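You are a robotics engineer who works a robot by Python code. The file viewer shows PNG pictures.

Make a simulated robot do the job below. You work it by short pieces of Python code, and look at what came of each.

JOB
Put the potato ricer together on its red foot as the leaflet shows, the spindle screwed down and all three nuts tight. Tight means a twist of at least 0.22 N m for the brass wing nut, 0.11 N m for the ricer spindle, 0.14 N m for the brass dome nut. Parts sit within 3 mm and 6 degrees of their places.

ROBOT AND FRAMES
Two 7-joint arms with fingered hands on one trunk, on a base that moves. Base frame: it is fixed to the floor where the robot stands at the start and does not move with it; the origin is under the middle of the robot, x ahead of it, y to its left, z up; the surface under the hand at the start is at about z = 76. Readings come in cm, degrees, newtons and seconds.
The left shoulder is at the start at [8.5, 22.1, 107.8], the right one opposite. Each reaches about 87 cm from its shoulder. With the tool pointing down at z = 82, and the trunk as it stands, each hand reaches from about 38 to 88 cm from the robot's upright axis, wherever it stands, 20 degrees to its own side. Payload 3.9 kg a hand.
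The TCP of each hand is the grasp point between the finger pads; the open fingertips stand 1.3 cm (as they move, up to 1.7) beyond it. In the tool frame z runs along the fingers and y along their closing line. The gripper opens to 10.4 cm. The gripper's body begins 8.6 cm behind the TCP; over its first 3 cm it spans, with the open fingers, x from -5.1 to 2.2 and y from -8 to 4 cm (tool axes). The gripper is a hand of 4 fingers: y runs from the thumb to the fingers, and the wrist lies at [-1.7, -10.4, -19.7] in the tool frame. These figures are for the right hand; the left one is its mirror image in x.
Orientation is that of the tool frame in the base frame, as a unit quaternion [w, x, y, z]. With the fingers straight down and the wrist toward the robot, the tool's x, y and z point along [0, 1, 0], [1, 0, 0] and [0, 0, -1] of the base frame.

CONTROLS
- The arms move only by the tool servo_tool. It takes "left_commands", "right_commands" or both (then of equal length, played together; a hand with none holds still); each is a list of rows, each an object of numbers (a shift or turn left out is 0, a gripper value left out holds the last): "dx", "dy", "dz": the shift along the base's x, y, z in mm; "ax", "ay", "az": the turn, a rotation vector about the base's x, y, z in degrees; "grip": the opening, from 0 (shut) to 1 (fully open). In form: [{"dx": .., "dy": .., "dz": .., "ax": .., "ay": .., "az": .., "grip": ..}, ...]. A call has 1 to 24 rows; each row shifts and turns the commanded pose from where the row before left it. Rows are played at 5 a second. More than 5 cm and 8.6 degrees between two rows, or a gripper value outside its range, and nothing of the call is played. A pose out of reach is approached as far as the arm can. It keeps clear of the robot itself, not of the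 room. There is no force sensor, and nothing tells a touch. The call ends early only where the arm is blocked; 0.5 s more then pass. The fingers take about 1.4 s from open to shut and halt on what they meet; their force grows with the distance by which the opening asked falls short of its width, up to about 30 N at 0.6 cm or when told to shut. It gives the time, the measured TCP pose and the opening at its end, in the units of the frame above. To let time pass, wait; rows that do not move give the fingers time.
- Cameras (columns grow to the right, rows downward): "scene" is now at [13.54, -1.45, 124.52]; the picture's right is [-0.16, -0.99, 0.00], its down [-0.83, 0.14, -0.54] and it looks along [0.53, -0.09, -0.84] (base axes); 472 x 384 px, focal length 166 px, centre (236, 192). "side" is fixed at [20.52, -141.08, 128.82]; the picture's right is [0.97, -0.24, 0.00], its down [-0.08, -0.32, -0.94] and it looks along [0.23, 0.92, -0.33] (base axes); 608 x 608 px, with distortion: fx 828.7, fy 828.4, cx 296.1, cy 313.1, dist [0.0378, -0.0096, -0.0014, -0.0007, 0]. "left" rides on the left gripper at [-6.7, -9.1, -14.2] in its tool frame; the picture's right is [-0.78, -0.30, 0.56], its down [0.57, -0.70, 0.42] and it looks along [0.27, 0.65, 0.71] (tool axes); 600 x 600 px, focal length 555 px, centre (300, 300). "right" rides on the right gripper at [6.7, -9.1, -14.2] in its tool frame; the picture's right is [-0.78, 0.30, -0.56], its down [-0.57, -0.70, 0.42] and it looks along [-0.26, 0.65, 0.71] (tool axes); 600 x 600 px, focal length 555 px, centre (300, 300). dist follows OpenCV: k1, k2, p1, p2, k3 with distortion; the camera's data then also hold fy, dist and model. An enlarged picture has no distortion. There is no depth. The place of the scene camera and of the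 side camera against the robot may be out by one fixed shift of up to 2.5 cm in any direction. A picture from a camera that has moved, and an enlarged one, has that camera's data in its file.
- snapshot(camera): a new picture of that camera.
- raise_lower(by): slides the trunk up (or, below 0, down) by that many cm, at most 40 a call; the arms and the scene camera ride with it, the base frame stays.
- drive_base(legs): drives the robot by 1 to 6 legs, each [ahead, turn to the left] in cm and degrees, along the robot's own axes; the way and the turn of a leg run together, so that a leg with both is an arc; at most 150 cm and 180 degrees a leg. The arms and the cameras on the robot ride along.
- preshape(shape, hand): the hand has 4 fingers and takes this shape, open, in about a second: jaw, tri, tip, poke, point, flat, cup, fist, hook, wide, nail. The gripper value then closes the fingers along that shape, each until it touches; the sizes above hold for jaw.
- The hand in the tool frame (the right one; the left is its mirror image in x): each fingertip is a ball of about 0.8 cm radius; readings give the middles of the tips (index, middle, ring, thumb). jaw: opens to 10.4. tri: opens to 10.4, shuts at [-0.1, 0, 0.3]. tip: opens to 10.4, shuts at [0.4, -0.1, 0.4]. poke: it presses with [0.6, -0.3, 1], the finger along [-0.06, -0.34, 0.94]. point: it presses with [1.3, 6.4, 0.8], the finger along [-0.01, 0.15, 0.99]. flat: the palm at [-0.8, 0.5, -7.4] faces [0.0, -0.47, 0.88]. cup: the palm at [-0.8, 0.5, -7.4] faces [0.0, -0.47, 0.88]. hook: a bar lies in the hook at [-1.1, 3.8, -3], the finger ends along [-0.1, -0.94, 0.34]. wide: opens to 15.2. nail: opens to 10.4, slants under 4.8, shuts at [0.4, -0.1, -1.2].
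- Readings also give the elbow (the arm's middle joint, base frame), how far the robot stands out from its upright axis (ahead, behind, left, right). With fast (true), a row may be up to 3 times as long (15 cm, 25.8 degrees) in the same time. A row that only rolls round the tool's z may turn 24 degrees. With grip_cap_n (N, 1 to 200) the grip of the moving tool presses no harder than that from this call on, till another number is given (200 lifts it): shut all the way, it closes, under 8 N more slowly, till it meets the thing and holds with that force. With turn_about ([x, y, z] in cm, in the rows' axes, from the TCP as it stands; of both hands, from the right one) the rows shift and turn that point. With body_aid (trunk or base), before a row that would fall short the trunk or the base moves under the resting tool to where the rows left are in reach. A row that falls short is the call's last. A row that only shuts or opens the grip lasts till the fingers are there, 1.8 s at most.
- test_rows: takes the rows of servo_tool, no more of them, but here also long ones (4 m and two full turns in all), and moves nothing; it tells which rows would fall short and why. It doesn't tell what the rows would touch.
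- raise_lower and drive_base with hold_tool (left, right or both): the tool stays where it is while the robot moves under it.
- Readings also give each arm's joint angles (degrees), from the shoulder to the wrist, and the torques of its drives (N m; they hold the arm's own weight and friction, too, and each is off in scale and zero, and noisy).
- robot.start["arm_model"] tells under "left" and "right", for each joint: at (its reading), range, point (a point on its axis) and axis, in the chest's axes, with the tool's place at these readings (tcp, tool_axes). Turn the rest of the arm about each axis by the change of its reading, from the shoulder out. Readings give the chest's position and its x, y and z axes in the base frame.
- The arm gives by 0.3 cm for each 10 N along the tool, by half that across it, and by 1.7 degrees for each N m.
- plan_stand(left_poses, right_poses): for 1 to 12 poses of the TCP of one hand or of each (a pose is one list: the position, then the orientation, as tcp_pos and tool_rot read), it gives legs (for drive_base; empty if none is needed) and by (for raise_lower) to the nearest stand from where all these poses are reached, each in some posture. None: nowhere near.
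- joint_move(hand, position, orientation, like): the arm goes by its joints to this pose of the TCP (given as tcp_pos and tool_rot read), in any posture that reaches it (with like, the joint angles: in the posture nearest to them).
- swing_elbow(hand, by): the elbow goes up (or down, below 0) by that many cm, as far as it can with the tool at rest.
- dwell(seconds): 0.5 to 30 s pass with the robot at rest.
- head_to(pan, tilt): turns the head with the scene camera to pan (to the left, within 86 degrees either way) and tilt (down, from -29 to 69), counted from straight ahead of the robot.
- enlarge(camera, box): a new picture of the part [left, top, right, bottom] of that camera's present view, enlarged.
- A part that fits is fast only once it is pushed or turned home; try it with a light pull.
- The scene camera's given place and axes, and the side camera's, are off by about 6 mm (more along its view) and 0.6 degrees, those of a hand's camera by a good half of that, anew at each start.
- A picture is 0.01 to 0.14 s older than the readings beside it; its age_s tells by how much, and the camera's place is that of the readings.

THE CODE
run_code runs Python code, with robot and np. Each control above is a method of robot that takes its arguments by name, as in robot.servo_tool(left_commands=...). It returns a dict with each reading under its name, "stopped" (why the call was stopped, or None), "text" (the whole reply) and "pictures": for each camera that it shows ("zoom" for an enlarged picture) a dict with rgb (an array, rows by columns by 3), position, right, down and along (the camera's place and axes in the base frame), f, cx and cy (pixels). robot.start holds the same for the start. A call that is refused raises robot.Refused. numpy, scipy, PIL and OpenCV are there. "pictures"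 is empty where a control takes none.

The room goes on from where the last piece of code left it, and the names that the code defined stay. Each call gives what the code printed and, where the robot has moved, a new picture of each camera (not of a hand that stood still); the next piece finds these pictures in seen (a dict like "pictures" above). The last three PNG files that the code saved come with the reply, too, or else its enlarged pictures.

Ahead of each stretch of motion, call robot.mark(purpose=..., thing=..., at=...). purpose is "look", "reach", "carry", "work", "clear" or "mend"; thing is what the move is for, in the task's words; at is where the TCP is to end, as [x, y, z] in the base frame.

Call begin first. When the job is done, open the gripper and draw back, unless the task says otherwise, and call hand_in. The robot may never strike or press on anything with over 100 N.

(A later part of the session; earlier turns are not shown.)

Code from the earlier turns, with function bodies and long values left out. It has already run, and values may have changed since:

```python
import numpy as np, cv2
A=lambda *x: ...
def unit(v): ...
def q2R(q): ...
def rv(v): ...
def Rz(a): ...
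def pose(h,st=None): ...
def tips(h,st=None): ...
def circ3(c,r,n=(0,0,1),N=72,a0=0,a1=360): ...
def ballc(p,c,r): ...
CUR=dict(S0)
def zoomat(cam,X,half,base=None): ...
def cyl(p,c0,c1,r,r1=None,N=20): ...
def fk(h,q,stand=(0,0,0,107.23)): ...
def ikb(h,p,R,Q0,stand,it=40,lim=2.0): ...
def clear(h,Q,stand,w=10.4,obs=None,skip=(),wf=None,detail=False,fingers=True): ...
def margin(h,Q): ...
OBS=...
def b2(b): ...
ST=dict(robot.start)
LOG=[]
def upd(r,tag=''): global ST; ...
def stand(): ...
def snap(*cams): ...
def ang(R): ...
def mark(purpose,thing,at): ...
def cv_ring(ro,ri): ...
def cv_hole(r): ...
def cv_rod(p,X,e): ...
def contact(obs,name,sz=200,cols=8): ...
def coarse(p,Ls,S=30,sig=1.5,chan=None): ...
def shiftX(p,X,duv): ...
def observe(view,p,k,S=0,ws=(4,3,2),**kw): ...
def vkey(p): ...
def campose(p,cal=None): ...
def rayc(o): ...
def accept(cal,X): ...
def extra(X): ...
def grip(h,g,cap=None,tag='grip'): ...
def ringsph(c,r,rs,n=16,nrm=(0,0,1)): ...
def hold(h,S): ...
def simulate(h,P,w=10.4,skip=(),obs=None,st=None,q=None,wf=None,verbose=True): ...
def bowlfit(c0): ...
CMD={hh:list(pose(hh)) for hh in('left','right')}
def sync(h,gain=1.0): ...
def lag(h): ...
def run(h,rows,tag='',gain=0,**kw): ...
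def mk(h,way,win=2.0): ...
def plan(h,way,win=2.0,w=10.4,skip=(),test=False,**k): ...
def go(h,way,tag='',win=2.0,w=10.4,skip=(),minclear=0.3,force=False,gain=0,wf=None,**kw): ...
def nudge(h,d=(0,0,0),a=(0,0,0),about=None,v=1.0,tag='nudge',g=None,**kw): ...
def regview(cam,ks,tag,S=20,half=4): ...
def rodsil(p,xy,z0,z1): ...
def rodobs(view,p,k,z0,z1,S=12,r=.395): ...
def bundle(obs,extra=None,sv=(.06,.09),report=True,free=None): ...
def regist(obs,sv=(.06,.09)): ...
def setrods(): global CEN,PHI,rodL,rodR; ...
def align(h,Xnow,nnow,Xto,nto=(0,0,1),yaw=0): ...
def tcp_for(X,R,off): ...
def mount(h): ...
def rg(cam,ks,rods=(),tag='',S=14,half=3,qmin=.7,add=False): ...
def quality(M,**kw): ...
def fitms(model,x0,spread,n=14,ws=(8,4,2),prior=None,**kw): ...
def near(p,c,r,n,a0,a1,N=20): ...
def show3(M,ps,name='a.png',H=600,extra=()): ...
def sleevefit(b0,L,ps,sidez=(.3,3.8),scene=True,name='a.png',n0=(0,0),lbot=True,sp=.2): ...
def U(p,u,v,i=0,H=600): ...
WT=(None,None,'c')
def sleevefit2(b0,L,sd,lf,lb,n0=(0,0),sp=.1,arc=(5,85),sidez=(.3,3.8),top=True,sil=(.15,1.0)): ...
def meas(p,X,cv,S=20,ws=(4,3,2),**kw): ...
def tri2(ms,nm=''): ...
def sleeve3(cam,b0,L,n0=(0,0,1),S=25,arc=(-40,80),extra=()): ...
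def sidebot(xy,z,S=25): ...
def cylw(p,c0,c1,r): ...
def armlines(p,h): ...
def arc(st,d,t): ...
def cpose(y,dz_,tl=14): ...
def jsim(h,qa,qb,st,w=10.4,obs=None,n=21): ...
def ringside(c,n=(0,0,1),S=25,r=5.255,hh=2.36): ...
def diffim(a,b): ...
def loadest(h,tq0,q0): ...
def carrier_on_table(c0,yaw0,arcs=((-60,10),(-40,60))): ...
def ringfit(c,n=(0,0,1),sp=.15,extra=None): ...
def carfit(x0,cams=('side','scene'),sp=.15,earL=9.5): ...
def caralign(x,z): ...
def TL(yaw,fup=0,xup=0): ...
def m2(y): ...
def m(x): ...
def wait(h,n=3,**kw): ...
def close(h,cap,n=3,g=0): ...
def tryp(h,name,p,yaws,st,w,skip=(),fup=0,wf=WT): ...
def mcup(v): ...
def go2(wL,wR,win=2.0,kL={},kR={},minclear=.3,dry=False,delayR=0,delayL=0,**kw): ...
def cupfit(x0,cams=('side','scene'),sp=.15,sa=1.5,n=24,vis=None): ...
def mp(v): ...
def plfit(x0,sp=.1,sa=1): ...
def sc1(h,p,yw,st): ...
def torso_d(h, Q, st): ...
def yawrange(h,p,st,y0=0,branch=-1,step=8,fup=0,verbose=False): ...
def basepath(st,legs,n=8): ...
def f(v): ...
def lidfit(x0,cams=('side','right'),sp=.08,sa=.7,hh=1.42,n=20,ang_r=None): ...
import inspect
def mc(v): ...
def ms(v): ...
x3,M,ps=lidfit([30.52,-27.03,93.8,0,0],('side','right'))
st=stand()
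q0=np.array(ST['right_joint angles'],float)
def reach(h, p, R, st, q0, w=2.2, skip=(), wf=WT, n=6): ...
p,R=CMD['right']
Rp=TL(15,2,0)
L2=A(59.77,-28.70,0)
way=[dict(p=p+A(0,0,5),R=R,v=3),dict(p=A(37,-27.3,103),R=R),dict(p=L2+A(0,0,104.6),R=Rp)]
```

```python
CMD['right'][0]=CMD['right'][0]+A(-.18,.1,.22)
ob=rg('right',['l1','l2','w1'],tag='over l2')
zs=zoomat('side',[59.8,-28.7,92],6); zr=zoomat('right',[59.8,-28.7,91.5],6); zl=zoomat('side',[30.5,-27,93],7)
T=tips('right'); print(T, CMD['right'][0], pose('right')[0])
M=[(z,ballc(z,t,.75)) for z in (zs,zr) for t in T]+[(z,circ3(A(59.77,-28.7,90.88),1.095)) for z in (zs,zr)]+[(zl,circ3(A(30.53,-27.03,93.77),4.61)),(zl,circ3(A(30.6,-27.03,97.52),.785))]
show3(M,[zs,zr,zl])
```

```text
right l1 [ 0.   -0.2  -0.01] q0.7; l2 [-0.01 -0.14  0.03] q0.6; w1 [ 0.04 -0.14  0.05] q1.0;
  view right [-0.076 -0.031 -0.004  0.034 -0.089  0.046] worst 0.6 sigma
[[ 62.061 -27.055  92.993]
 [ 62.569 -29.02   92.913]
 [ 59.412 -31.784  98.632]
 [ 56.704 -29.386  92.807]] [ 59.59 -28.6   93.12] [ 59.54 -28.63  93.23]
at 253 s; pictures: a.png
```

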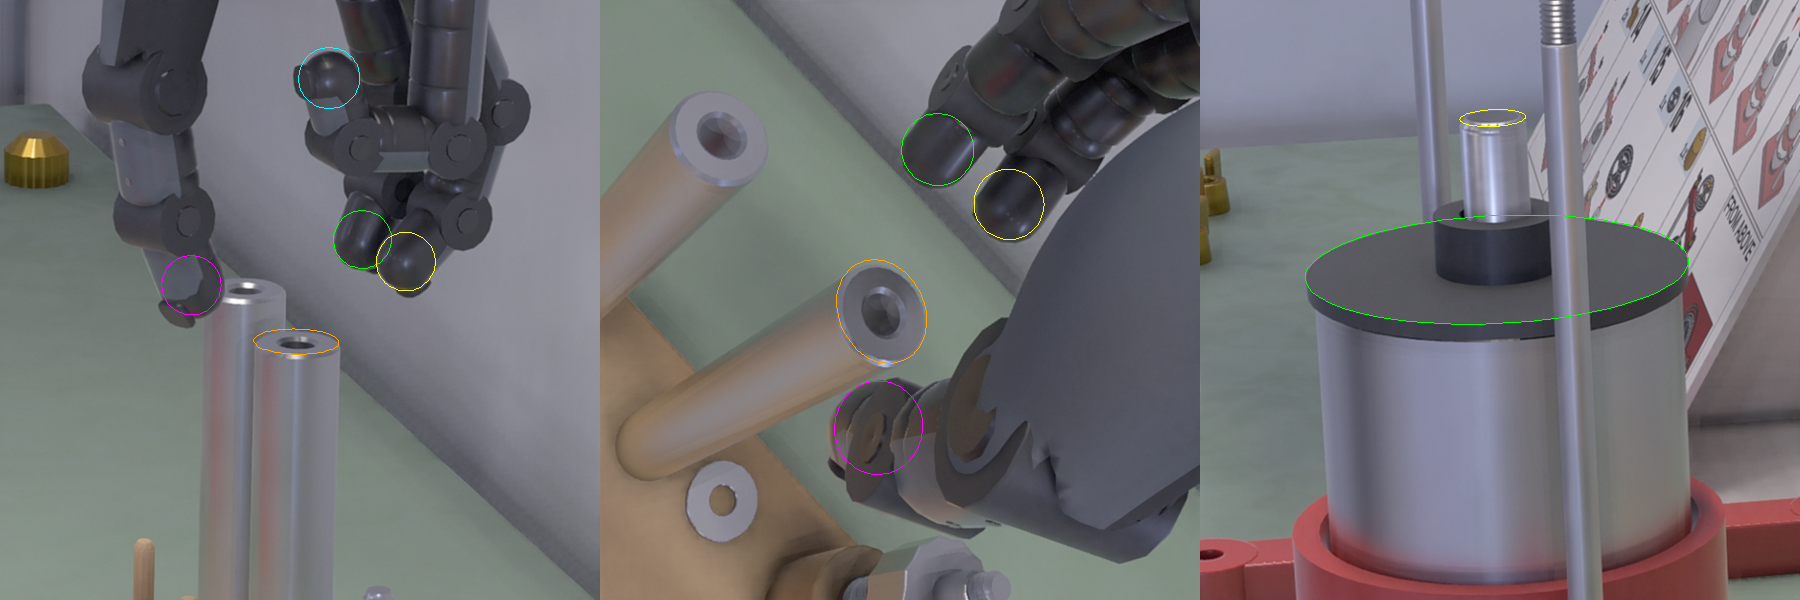

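```python
CMD['right'][0]=A(59.57,-28.55,93.15)
go('right',[dict(p=A(59.75,-28.67,91.6),R=Rp,v=2.5),dict(p=A(59.75,-28.67,89.4),R=Rp,v=2.0,g=.33)],'down l2',w=3.6,wf=WT,skip=('l2',),win=.5)
close('right',20,n=4)
snap('side','right')
print(tips('right'))
b,n=sleeve3('right',A(59.77,-28.7,76.88),14)
```

```text
sim: rows 3 min clear 2.0 l1 at row 1.5 end clear 2.1 l1 min margin 50 max err 0.01 q end [ 68.  27. -77.  64.  52. -41.  41.] 
  [down l2] lag [-0.2  -0.05  0.07] [ 0.36 -0.32 -0.2 ] w 3.32
  [close] lag [-0.19 -0.03  0.08] [ 0.35 -0.32 -0.04] w 0.97
[[ 60.789 -27.542  89.136]
 [ 60.053 -29.737  89.284]
 [ 59.367 -31.873  95.29 ]
 [ 58.149 -29.117  89.238]]
   bottom [ 59.949 -28.674  76.78 ] miss [0.046 0.046] q [0.6, 0.83]
   top [ 59.464 -28.174  90.858] miss [0.026 0.026] q [0.65, 0.52]
   length 14.10 tilt [-1.968  2.034]
at 256 s; pictures: scene, right, side, a.png
```

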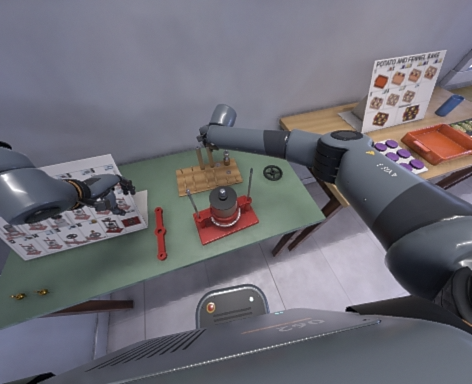

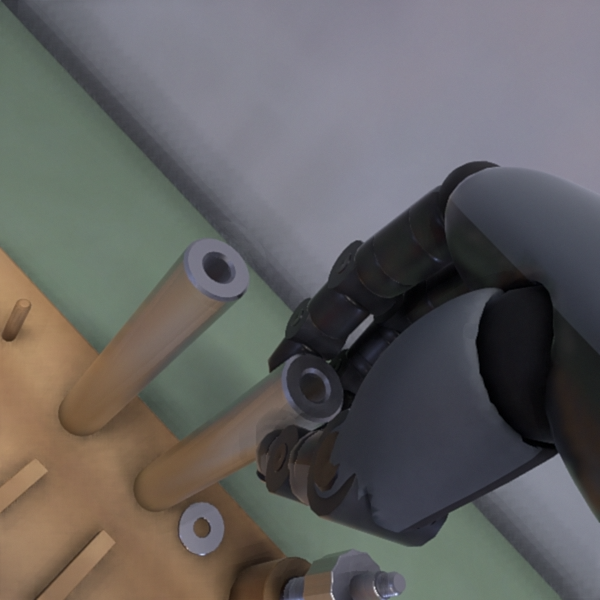

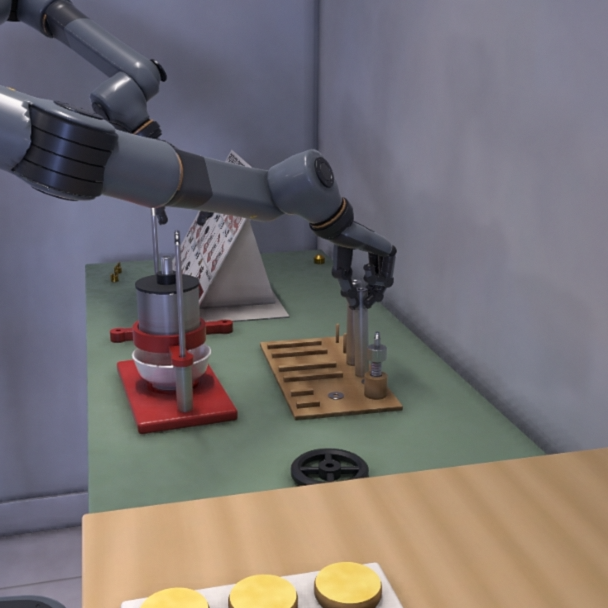

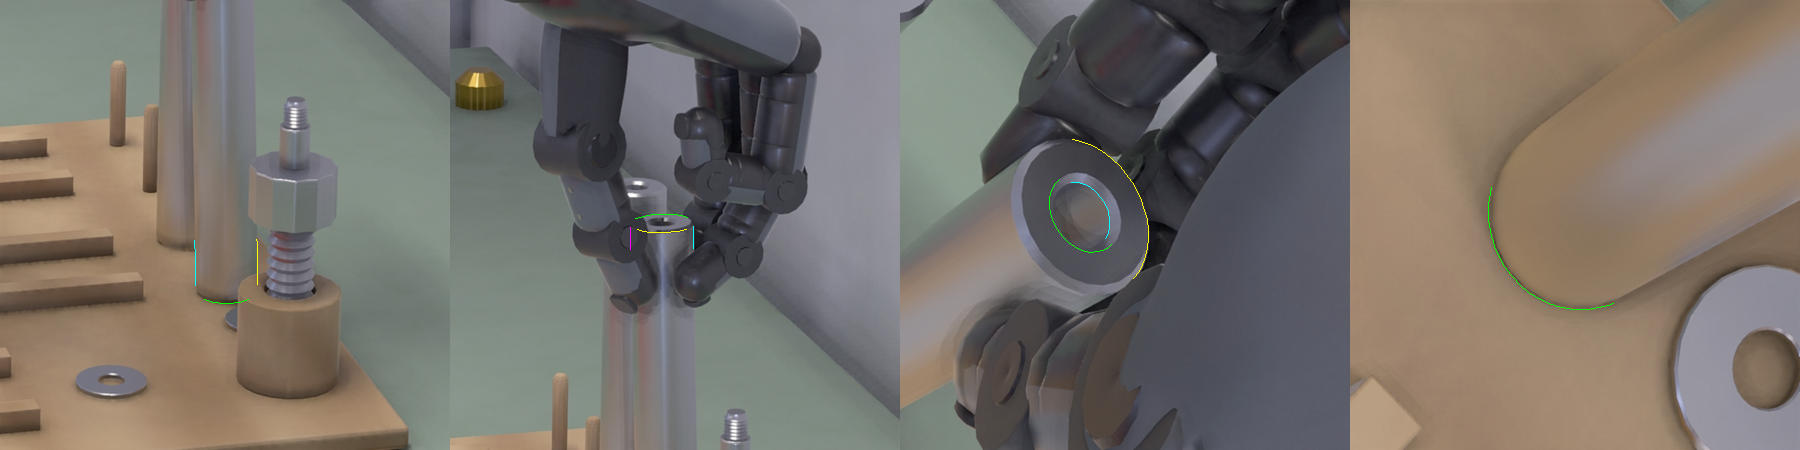

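```python
print(type(LOG),len(LOG),type(LOG[0]))
e=LOG[-1]; print(type(e), (list(e.keys()) if isinstance(e,dict) else [type(k) for k in e]))
```

```text
<class 'list'> 123 <class 'tuple'>
<class 'tuple'> [<class 'str'>, <class 'dict'>]
at 256 s; pictures: none, as the robot has not moved
```

```python
for tag,r in LOG:
    for h in('left','right'):
        try:
            if r[h+'_shape']=='tri' and r[h+'_width']<2.4:
                p=np.array(r[h+'_tcp_pos']); R=q2R(r[h+'_tool_rot']); T=np.array(r[h+'_fingertips'])
                if np.abs(T).max()>30: T=(T-p)@R
                print('%-14s'%tag,h[0],r['time'],r[h+'_width'],T[[0,1,3]].round(2).tolist())
        except Exception as ex: pass
```

```text
grip           l 30.7 1.49 [[-0.77, 1.35, 0.42], [1.07, 1.39, 0.34], [-0.01, -1.75, 0.29]]
s1 to rod      l 34.7 1.19 [[-0.79, 1.36, 0.41], [1.15, 1.45, 0.54], [-0.04, -1.62, 0.3]]
align          l 35.9 1.18 [[-0.79, 1.36, 0.41], [1.15, 1.45, 0.54], [-0.04, -1.62, 0.3]]
start          l 37.6 1.11 [[-0.82, 1.12, 0.29], [1.13, 1.42, 0.32], [-0.04, -1.62, 0.3]]
nudge          l 38.4 1.2 [[-0.84, 1.24, 0.42], [1.09, 1.42, 0.43], [-0.04, -1.62, 0.3]]
nudge          l 39.4 1.25 [[-0.84, 1.24, 0.42], [1.09, 1.42, 0.43], [-0.04, -1.62, 0.3]]
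slide          l 43.4 1.23 [[-0.84, 1.24, 0.42], [1.09, 1.42, 0.43], [-0.04, -1.62, 0.3]]
nudge          l 43.8 1.23 [[-0.84, 1.24, 0.42], [1.09, 1.42, 0.43], [-0.04, -1.62, 0.3]]
grip           l 51.5 0.97 [[-0.78, 1.15, 0.54], [1.13, 1.4, 0.46], [0.01, -1.78, 0.41]]
s2 to rod      l 55.6 1.03 [[-0.82, 1.17, 0.39], [1.11, 1.41, 0.53], [0.02, -1.68, 0.3]]
align          l 56.7 1.03 [[-0.82, 1.17, 0.39], [1.11, 1.41, 0.53], [0.02, -1.68, 0.3]]
start          l 57.9 1.02 [[-0.82, 1.17, 0.39], [1.06, 1.46, 0.42], [-0.08, -1.7, 0.34]]
ease           l 59.4 1.08 [[-0.82, 1.17, 0.39], [1.11, 1.34, 0.51], [-0.07, -1.67, 0.27]]
slide          l 62.9 1.03 [[-0.82, 1.17, 0.39], [1.11, 1.34, 0.51], [-0.07, -1.67, 0.27]]
close          l 201.3 0.83 [[-0.84, 0.83, 0.36], [1.06, 1.04, 0.4], [0.03, -1.28, 0.11]]
               l 206.5 0.6 [[-0.84, 0.83, 0.36], [1.16, 0.98, 0.41], [0.07, -1.19, 0.18]]
               l 207.0 0.6 [[-0.84, 0.83, 0.36], [1.16, 0.98, 0.41], [0.07, -1.19, 0.18]]
               l 208.5 0.58 [[-0.84, 0.83, 0.36], [1.16, 0.98, 0.41], [0.08, -1.27, 0.25]]
               l 210.1 0.58 [[-0.84, 0.83, 0.36], [1.16, 0.98, 0.41], [0.08, -1.27, 0.25]]
close          r 235.9 2.24 [[0.8, 1.9, 0.4], [-1.09, 1.72, 0.31], [0.04, -2.04, 0.26]]
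lift lid       r 236.9 2.2 [[0.8, 1.74, 0.37], [-1.12, 1.68, 0.41], [0.04, -2.04, 0.26]]
trunk          r 239.7 2.2 [[0.8, 1.74, 0.37], [-1.12, 1.68, 0.41], [0.04, -2.04, 0.26]]
lid over stem  r 243.2 2.1 [[0.8, 1.74, 0.37], [-1.09, 1.62, 0.4], [0.08, -2.16, 0.34]]
lid on stem    r 244.0 2.08 [[0.8, 1.74, 0.37], [-1.09, 1.62, 0.4], [0.08, -2.16, 0.34]]
lid down       r 245.4 2.12 [[0.8, 1.74, 0.37], [-1.09, 1.62, 0.4], [0.0, -2.1, 0.29]]
close          r 256.2 0.97 [[0.8, 1.47, 0.41], [-1.13, 0.2, 0.2], [-0.04, -1.48, 0.18]]
at 256 s; pictures: none, as the robot has not moved
```

```python
mark('mend','long sleeve',[59.8,-28.45,89.4])
run('right',[dict(grip=.27),dict(dx=1.0,dy=2.0)],'ease')
snap('side','right')
ob=rg('right',['l1','w1'],tag='regrip l2')
b,n=sleeve3('right',A(59.85,-28.7,76.85),14)
p,R=pose('right'); X=b+n*12.2; print('sleeve in tool',(X-p)@R, 'tips',((tips('right')-p)@R).round(2))
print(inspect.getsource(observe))
```

```text
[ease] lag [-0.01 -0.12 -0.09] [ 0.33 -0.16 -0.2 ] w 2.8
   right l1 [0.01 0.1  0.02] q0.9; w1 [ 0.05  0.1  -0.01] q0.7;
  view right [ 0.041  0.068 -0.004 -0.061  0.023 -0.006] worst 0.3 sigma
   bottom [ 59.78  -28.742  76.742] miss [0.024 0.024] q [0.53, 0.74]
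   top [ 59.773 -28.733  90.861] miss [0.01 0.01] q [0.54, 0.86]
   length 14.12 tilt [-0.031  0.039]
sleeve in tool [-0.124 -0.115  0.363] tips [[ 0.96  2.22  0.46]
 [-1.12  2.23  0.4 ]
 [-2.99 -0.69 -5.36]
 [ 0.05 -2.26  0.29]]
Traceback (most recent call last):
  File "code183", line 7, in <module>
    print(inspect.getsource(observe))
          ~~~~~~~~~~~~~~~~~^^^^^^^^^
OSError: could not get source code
at 258 s; pictures: scene, right, side, a.png
```

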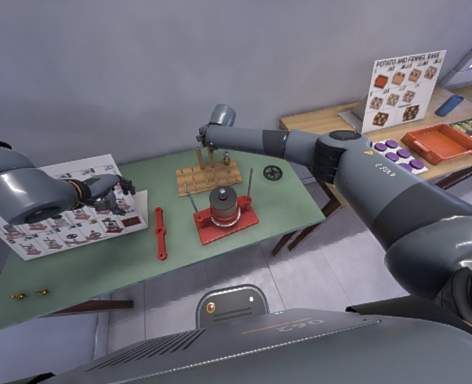

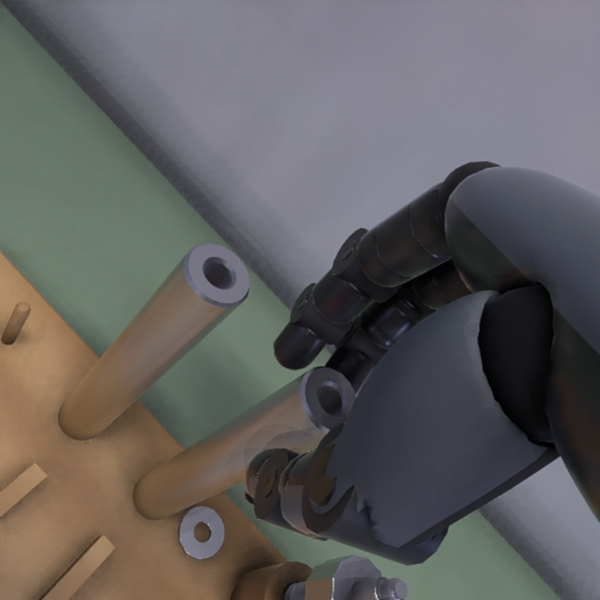

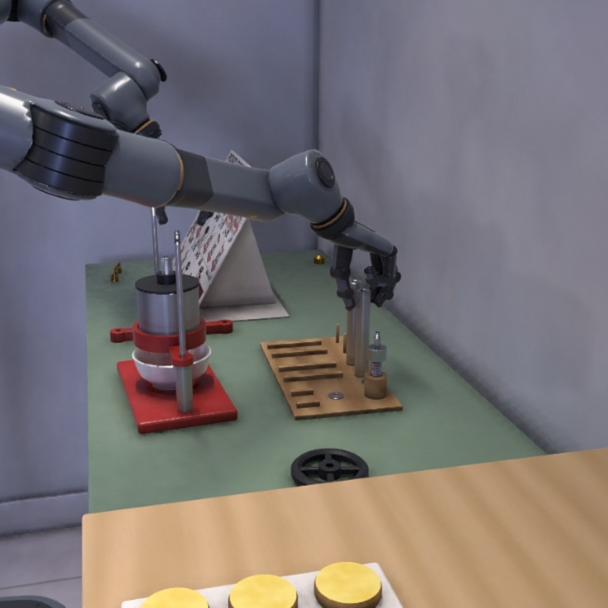

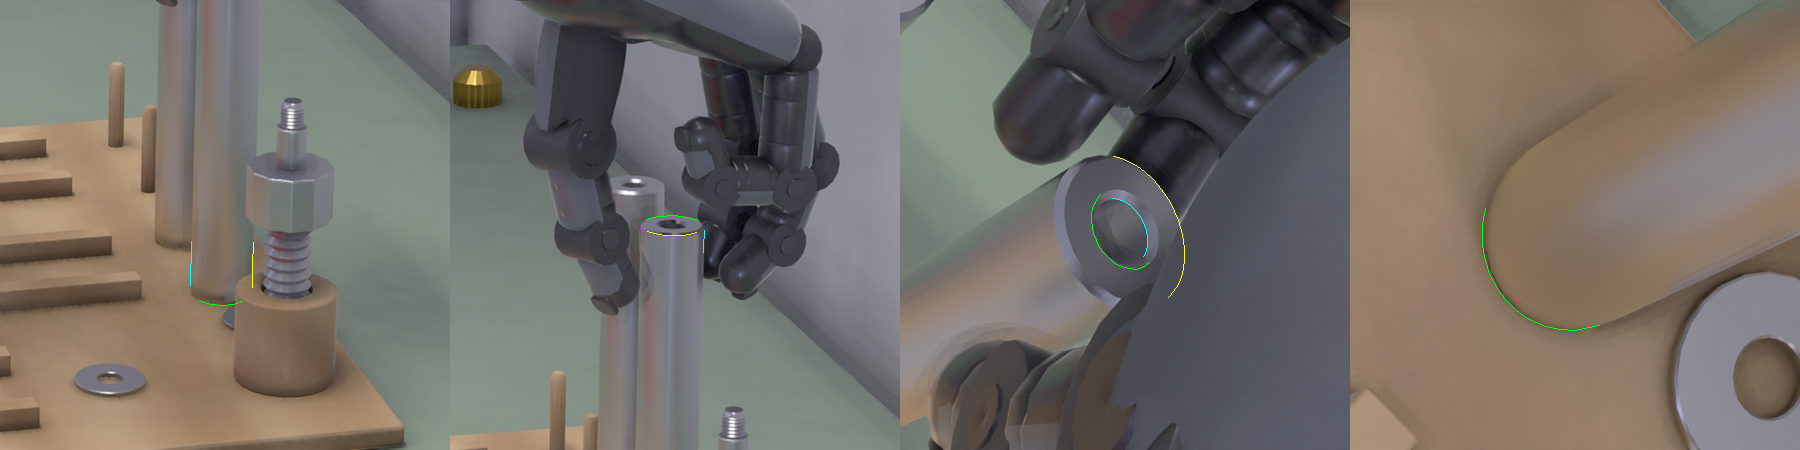

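```python
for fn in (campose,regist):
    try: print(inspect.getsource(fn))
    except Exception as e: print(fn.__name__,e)
pc=CUR['right']; print({k:(v if k!='rgb' else 0) for k,v in pc.items()})
print(campose(pc))
```

```text
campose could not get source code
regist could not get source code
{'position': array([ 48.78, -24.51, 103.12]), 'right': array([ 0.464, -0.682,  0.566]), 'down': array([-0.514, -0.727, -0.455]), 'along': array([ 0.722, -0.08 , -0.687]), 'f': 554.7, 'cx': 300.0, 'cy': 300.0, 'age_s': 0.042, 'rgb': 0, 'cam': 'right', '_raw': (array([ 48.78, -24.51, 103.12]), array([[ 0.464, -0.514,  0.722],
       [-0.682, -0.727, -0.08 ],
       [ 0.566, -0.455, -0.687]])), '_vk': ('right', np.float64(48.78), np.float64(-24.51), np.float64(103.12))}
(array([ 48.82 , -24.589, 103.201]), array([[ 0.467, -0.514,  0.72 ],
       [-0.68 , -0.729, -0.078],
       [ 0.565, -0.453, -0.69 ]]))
at 258 s; pictures: none, as the robot has not moved
```

```python
def truepose(h):
    pc=CUR[h]; q=dict(pc); q['_vk']=('none',)
    c0,R0=campose(q); c1,R1=campose(pc); p,R=pose(h); dR=R1@R0.T
    return c1+dR@(p-c0),dR@R
pt,Rt=truepose('right'); print(pt,pose('right')[0],CMD['right'][0],ang(Rt@pose('right')[1].T))
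print('sleeve in tool',(X-pt)@Rt)
```

```text
[ 59.812 -28.686  89.303] [ 59.84 -28.59  89.31] [ 59.85 -28.47  89.4 ] [-0.044  0.026 -0.041]
sleeve in tool [-0.039 -0.063  0.358]
at 258 s; pictures: none, as the robot has not moved
```

```python
mark('reach','long sleeve',[59.75,-28.5,89.35])
run('right',[dict(dx=-.6,dy=1.7),dict(dx=0)],'shift')
close('right',15,n=4)
snap('side','right')
ob=rg('right',['l1','w1'],tag='regrip l2')
b,n=sleeve3('right',A(59.8,-28.7,76.85),14)
pt,Rt=truepose('right'); X=b+n*12.2; print(pt,CMD['right'][0],'sleeve in tool',(X-pt)@Rt, 'tips',((tips('right')-pose('right')[0])@pose('right')[1]).round(2))
```

```text
[shift] lag [-0.04 -0.16 -0.01] [ 0.26 -0.25 -0.2 ] w 2.81
  [close] lag [-0.03 -0.16 -0.02] [ 0.26 -0.25 -0.2 ] w 1.34
   right l1 [ 0.05 -0.01  0.04] q1.0; w1 [0.07 0.01 0.03] q0.9;
  view right [-0.034  0.031 -0.019 -0.039 -0.019 -0.014] worst 0.4 sigma
   bottom [ 59.835 -28.729  76.741] miss [0.021 0.021] q [0.53, 0.78]
   top [ 59.897 -28.792  90.879] miss [0.017 0.017] q [0.5, 0.82]
   length 14.14 tilt [ 0.251 -0.255]
[ 59.704 -28.463  89.353] [ 59.79 -28.3   89.4 ] sleeve in tool [-0.359  0.08   0.415] tips [[ 0.77  1.24  0.31]
 [-1.05  1.36  0.34]
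 [-3.04 -0.71 -6.23]
 [-0.06 -1.56  0.23]]
at 260 s; pictures: scene, right, side, a.png
```

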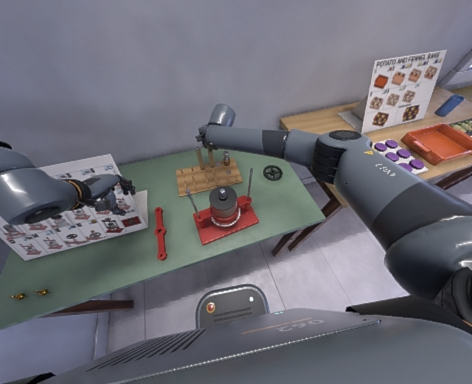

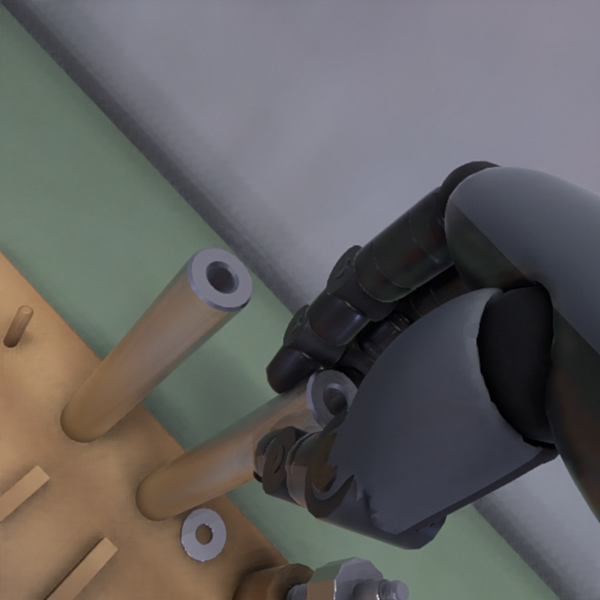

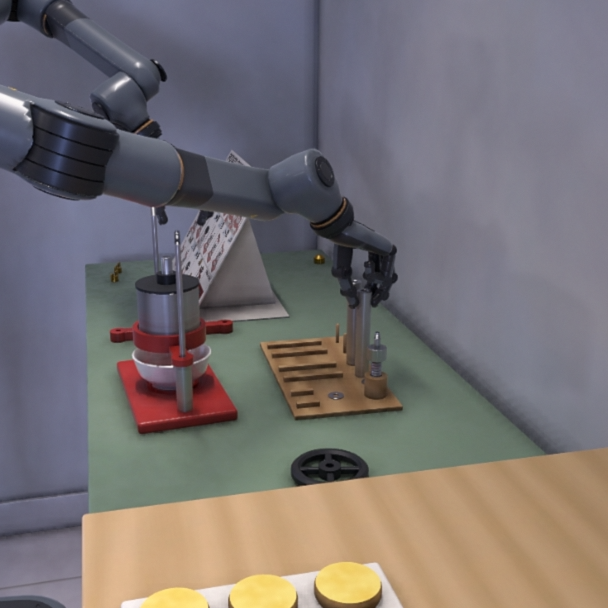

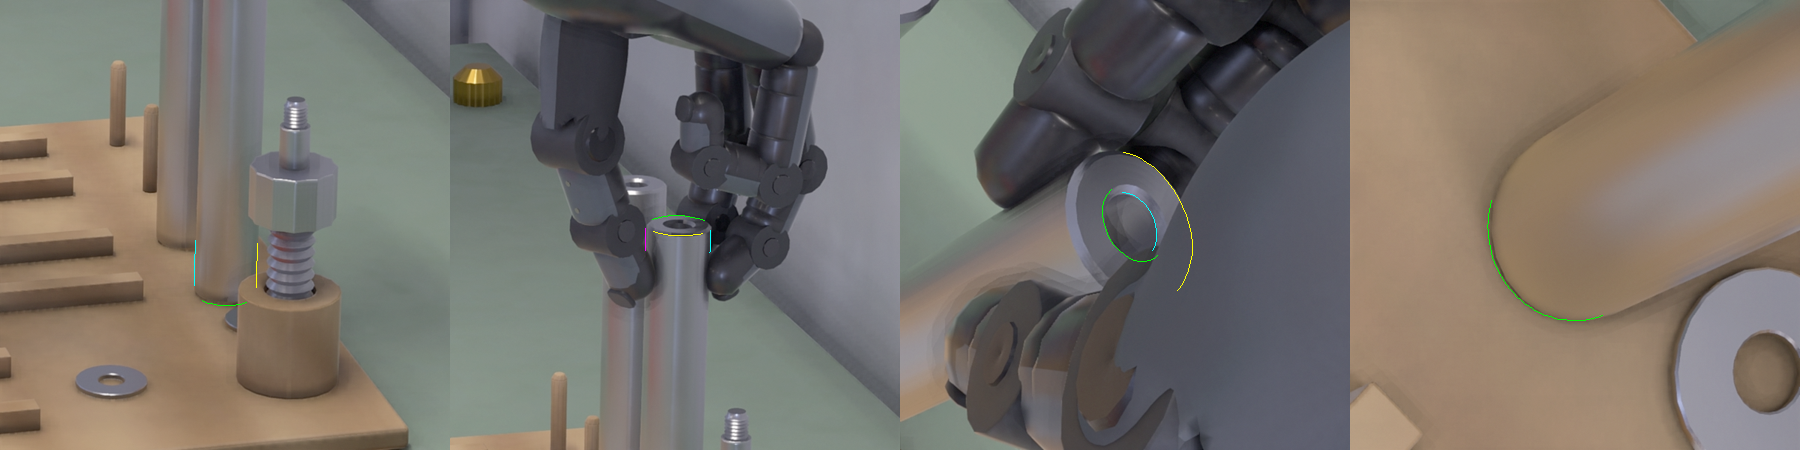

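```python
CMD['right']=[A(59.72,-28.46,89.36),CMD['right'][1]]
OBS.pop('l2'); OBS['peg3']=('c',59.8,-28.72,76.8,80.4,.4)
b=A(59.83,-28.73,76.87); n=unit(A(.003,-.003,1))
hold('right',[[*(b+n*s),1.1] for s in np.linspace(1,13,9)])
RR=A(31.36,-36.52,103.45); RL=A(29.78,-17.56,103.45)
p,R=CMD['right']
p1,R1=align('right',b,n,RR+A(0,0,.6),yaw=60)
print(p1)
mark('carry','long sleeve',p1)
way=[dict(p=p+A(0,0,1.5),R=R,v=1.0),dict(p=p+A(0,0,6),R=R,v=3),dict(p=A(50,-31,108),R=Rz(25)@R),dict(p=A(37,-35,p1[2]+1.2),R=Rz(-8)@R1),dict(p=p1,R=R1,v=2)]
rows,out=plan('right',way,w=1.3,wf=WT,test=True)
```

```text
[ 31.02  -36.494 116.539]
sim: rows 17 min clear 1.6 l1 at row 0.5 end clear 11.9 rodR min margin 19 max err 0.01 q end [ 65.  85. -41. 125. 124. -66. -27.]  held: peg3 -1.4@1.0, board 0.1@0.5, rodR 0.4@17.0
test: every row is in reach
at 260 s; pictures: scene, side
```

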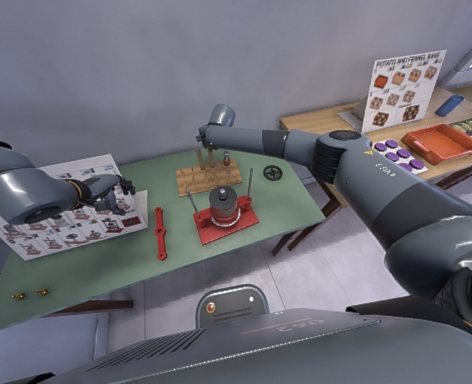

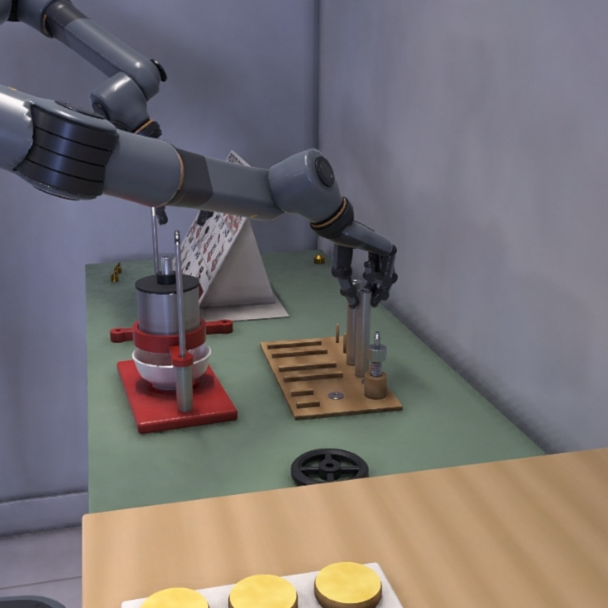

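```python
go('right',way,'l2 to rod',w=1.3,wf=WT)
snap('side','right','scene')
ob=rg('right',[],rods=[('rodL',92,101),('rodR',88,101)],tag='l2 over',qmin=.5)
b,n=sleeve3('right',RR+A(0,0,.6),14,extra=[circ3(RR,.3),circ3(RR-A(0,0,1.8),.395)])
print(truepose('right')[0],pose('right')[0],CMD['right'][0])
```

```text
sim: rows 17 min clear 1.6 l1 at row 0.5 end clear 11.9 rodR min margin 19 max err 0.01 q end [ 65.  85. -41. 125. 124. -66. -27.]  held: peg3 -1.4@1.0, board 0.1@0.5, rodR 0.4@17.0
  [l2 to rod] lag [-0.01  0.01 -0.03] [ 0.29 -0.35 -0.18] w 1.33
   right rodL [ 0.05 -0.02 -0.  ] q0.6; rodR [-0.03  0.04 -0.  ] q0.9;
  view right [-0.028  0.032 -0.044 -0.028 -0.082 -0.052] worst 0.5 sigma
   bottom [ 31.332 -36.665 104.073] miss [0.005 0.005] q [0.9, 0.83]
   top [ 31.388 -36.471 118.058] miss [0.019 0.019] q [0.37, 0.48]
   length 13.99 tilt [0.23  0.795]
[ 30.965 -36.543 116.495] [ 31.01 -36.48 116.51] [ 31.02  -36.494 116.539]
at 264 s; pictures: scene, right, side, a.png
```

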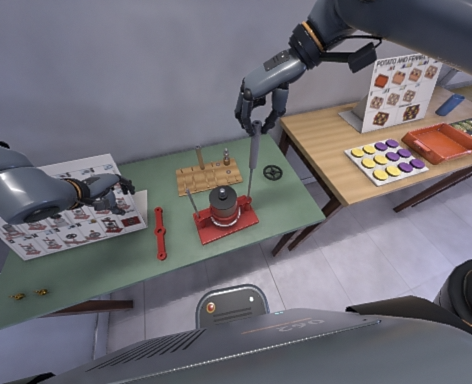

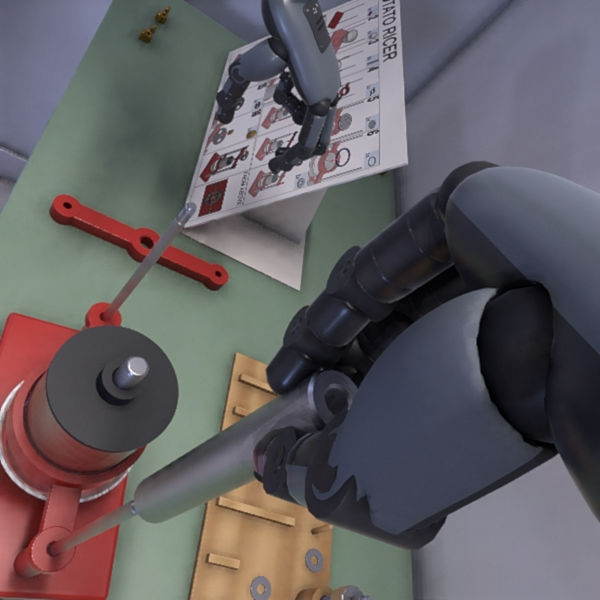

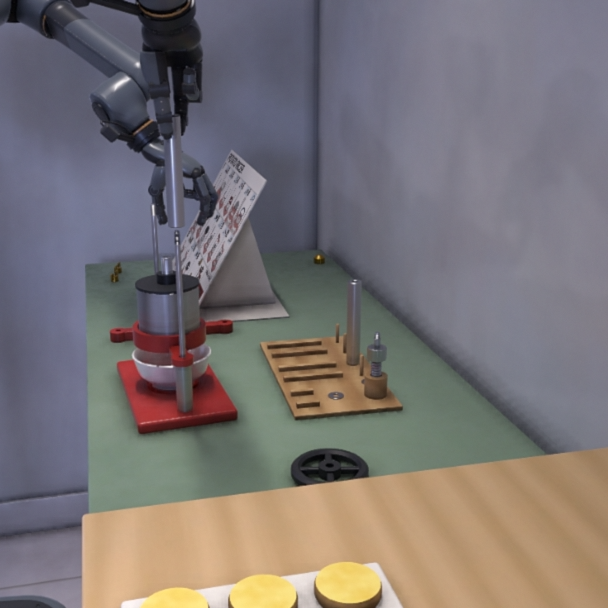

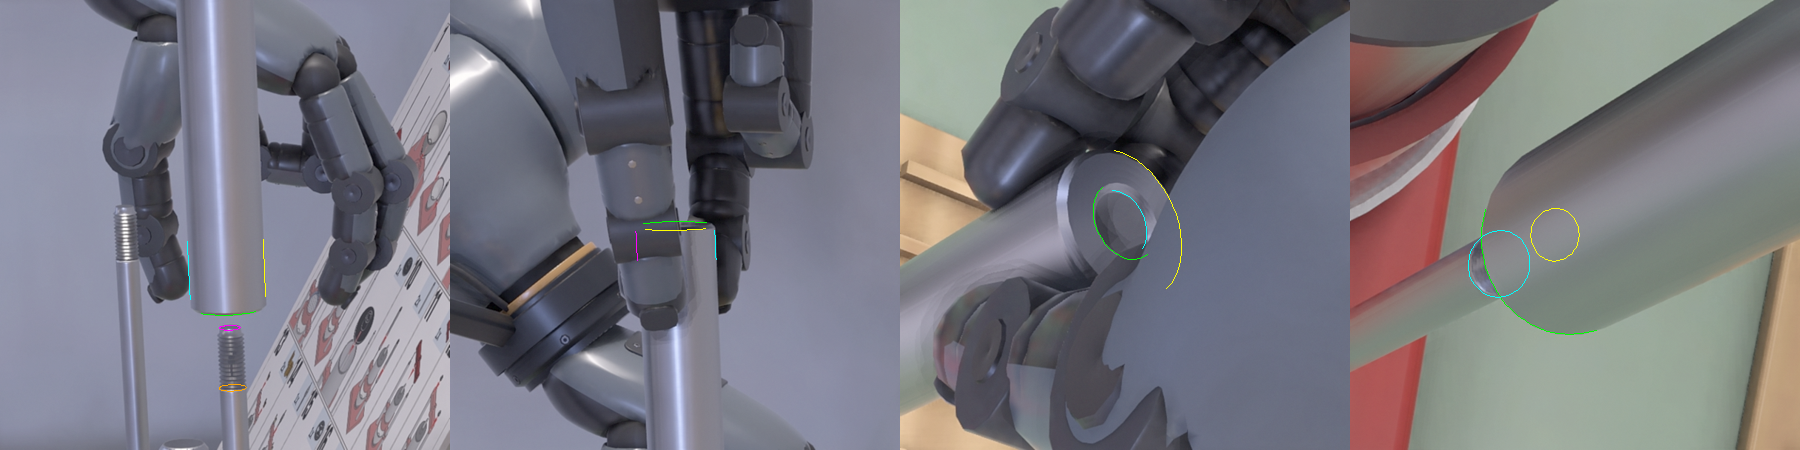

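```python
def scenecheck(b,n,rod,L=14,name='a.png'):
    z1=zoomat('scene',rod+A(0,0,1),5); z2=zoomat('scene',b+n*(L-3),5)
    mr=lambda v:[(z1,l) for l in cyl(z1,A(rod[0],v[0],rod[2]-7),A(rod[0],v[0],rod[2]-2.2),.395)]
    yr=fitms(mr,[rod[1]],[.15],n=8)[0]
    mb=lambda v:[(z1,l) for l in cyl(z1,b+A(0,v[0],0)+n*.4,b+A(0,v[0],0)+n*3.5,1.095)]
    db=fitms(mb,[0],[.15],n=8)[0]
    mt=lambda v:[(z2,l) for l in cyl(z2,b+A(0,v[0],0)+n*(L-7),b+A(0,v[0],0)+n*(L-4),1.095)]
    dt=fitms(mt,[0],[.15],n=8)[0]
    print('scene: rod dy %.2f; sleeve low dy %.2f, high dy %.2f -> low-rod %.2f'%(yr-rod[1],db,dt,b[1]+db-yr))
    show3(mr([yr])+mb([db])+mt([dt]),[z1,z2],name)
scenecheck(b,n,RR)
```

```text
fit [-36.496] q ['0.81', '0.81', '0.81', '0.81']
  fit [-0.016] q ['0.97', '0.97', '0.97', '0.97']
  fit [-0.01] q ['0.91', '0.91', '0.91', '0.91']
scene: rod dy 0.02; sleeve low dy -0.02, high dy -0.01 -> low-rod -0.18
at 264 s; pictures: a.png
```

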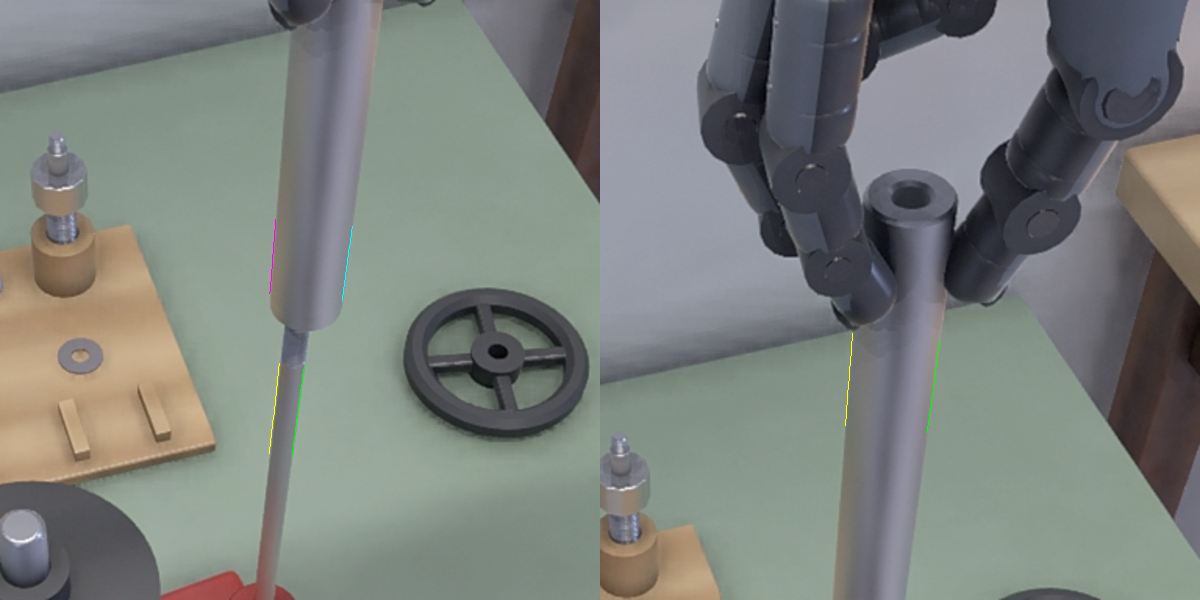

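```python
b0=b+A(0,-.02,0)
p1,R1=align('right',b0,n,RR+A(0,0,.25))
print(p1-CMD['right'][0])
mark('carry','long sleeve',p1-A(0,0,17.8))
way=[dict(p=p1,R=R1,T=2),dict(p=p1-A(0,0,1),R=R1,T=2),dict(p=p1-A(0,0,2.8),R=R1,T=3)]
try:
    P,rows=mk('right',way,.5); print([{k:round(v,1) for k,v in r.items()} for r in rows])
except Exception as e: print(e)
```

```text
[-0.022 -0.008 -0.373]
[{'dx': -0.1, 'dy': -0.0, 'dz': -1.3, 'ax': 0.3, 'ay': -0.1, 'az': -0.0}, {'dx': -0.1, 'dy': -0.0, 'dz': -1.7, 'ax': 0.4, 'ay': -0.1, 'az': 0.0}, {'dx': -0.0, 'dy': -0.0, 'dz': -3.5, 'ax': 0.1, 'ay': -0.0, 'az': -0.0}, {'dx': 0.0, 'dy': 0.0, 'dz': -4.7, 'ax': 0.0, 'ay': 0.0, 'az': 0.0}, {'dx': 0.0, 'dy': 0.0, 'dz': -5.1, 'ax': 0.0, 'ay': 0.0, 'az': 0.0}, {'dx': 0.0, 'dy': 0.0, 'dz': -5.6, 'ax': 0.0, 'ay': 0.0, 'az': 0.0}, {'dx': 0.0, 'dy': 0.0, 'dz': -5.6, 'ax': 0.0, 'ay': 0.0, 'az': 0.0}, {'dx': 0.0, 'dy': 0.0, 'dz': -4.2, 'ax': 0.0, 'ay': 0.0, 'az': 0.0}]
at 264 s; pictures: none, as the robot has not moved
```

```python
rows=[dict(dx=-.2,dy=0,dz=-1.5,ax=.8,ay=-.22),dict(dz=-1.5),dict(dz=-3),dict(dz=-5),dict(dz=-6),dict(dz=-6),dict(dz=-5),dict(dz=-4)]
run('right',rows,'start on rod')
snap('side','right','scene')
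zb=CMD['right'][0][2]-12.47; print('expected bottom',zb)
b,n=sleeve3('right',A(RR[0],RR[1],zb),14)
print(pose('right')[0],CMD['right'][0])
```

```text
[start on rod] lag [0.14 0.09 0.  ] [-0.16 -0.07 -0.07] w 1.33
expected bottom 100.86874760177739
   bottom [ 31.435 -36.562 100.873] miss [0.022 0.022] q [0.95, 0.94]
   top [ 31.477 -36.457 114.809] miss [0.026 0.026] q [0.42, 0.39]
   length 13.94 tilt [0.175 0.431]
[ 31.14 -36.4  113.34] [ 31.    -36.494 113.339]
at 266 s; pictures: scene, right, side, a.png
```

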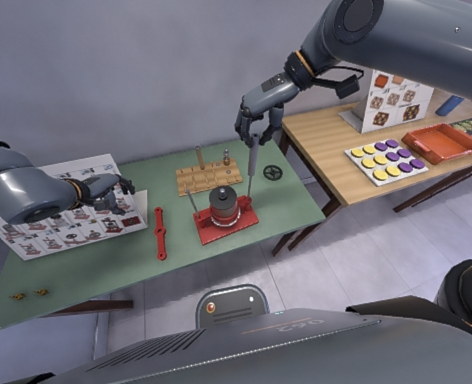

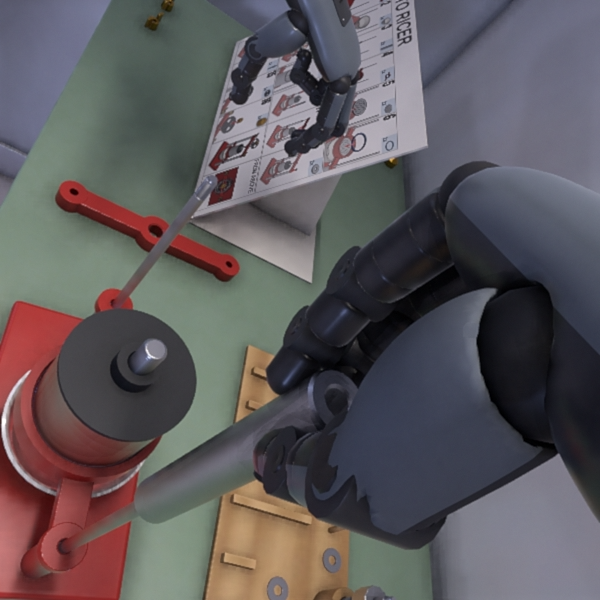

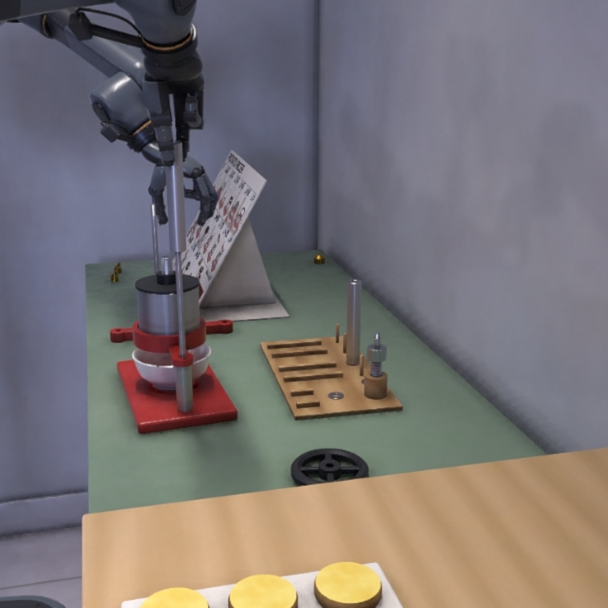

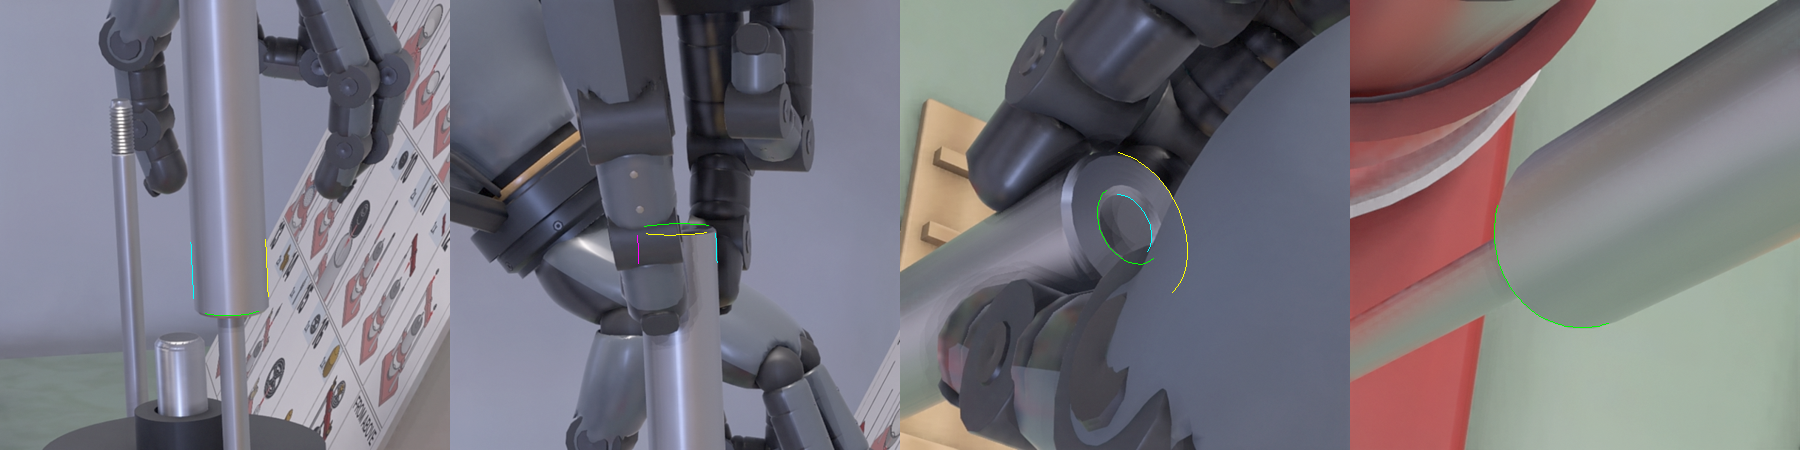

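```python
p,R=CMD['right']
way=[dict(p=p+A(-.08,-.04,-3),R=R,v=1.5),dict(p=p+A(-.08,-.04,-13),R=R,v=2.0),dict(p=p+A(-.08,-.04,-15.0),R=R,v=.7)]
go('right',way,'slide l2',w=1.3,wf=WT,skip=('rodR',))
snap('side','right','scene')
X,m=sidebot(RR[:2],85.88)
zs=zoomat('side',[RR[0],RR[1],93],11); zr=zoomat('right',[RR[0],RR[1],97],7)
show3(m['M'],[m['p'],zs,zr],extra=[circ3(A(*RR[:2],99.88),1.095),circ3(A(*RR[:2],85.88),1.095)])
```

```text
sim: rows 12 min clear 3.0 rodR at row 12.0 end clear 3.0 rodR min margin 15 max err 0.00 q end [ 50.  80. -55. 128. 105. -48. -34.]  held: rodR -1.5@1.5, ears -0.1@12.0, sR 0.8@12.0
  [slide l2] lag [0.12 0.06 0.09] [-0.17 -0.18 -0.18] w 1.33
  side: bottom [ 0.017 -0.002 85.945] q 1.00
at 269 s; pictures: scene, right, side, a.png
```

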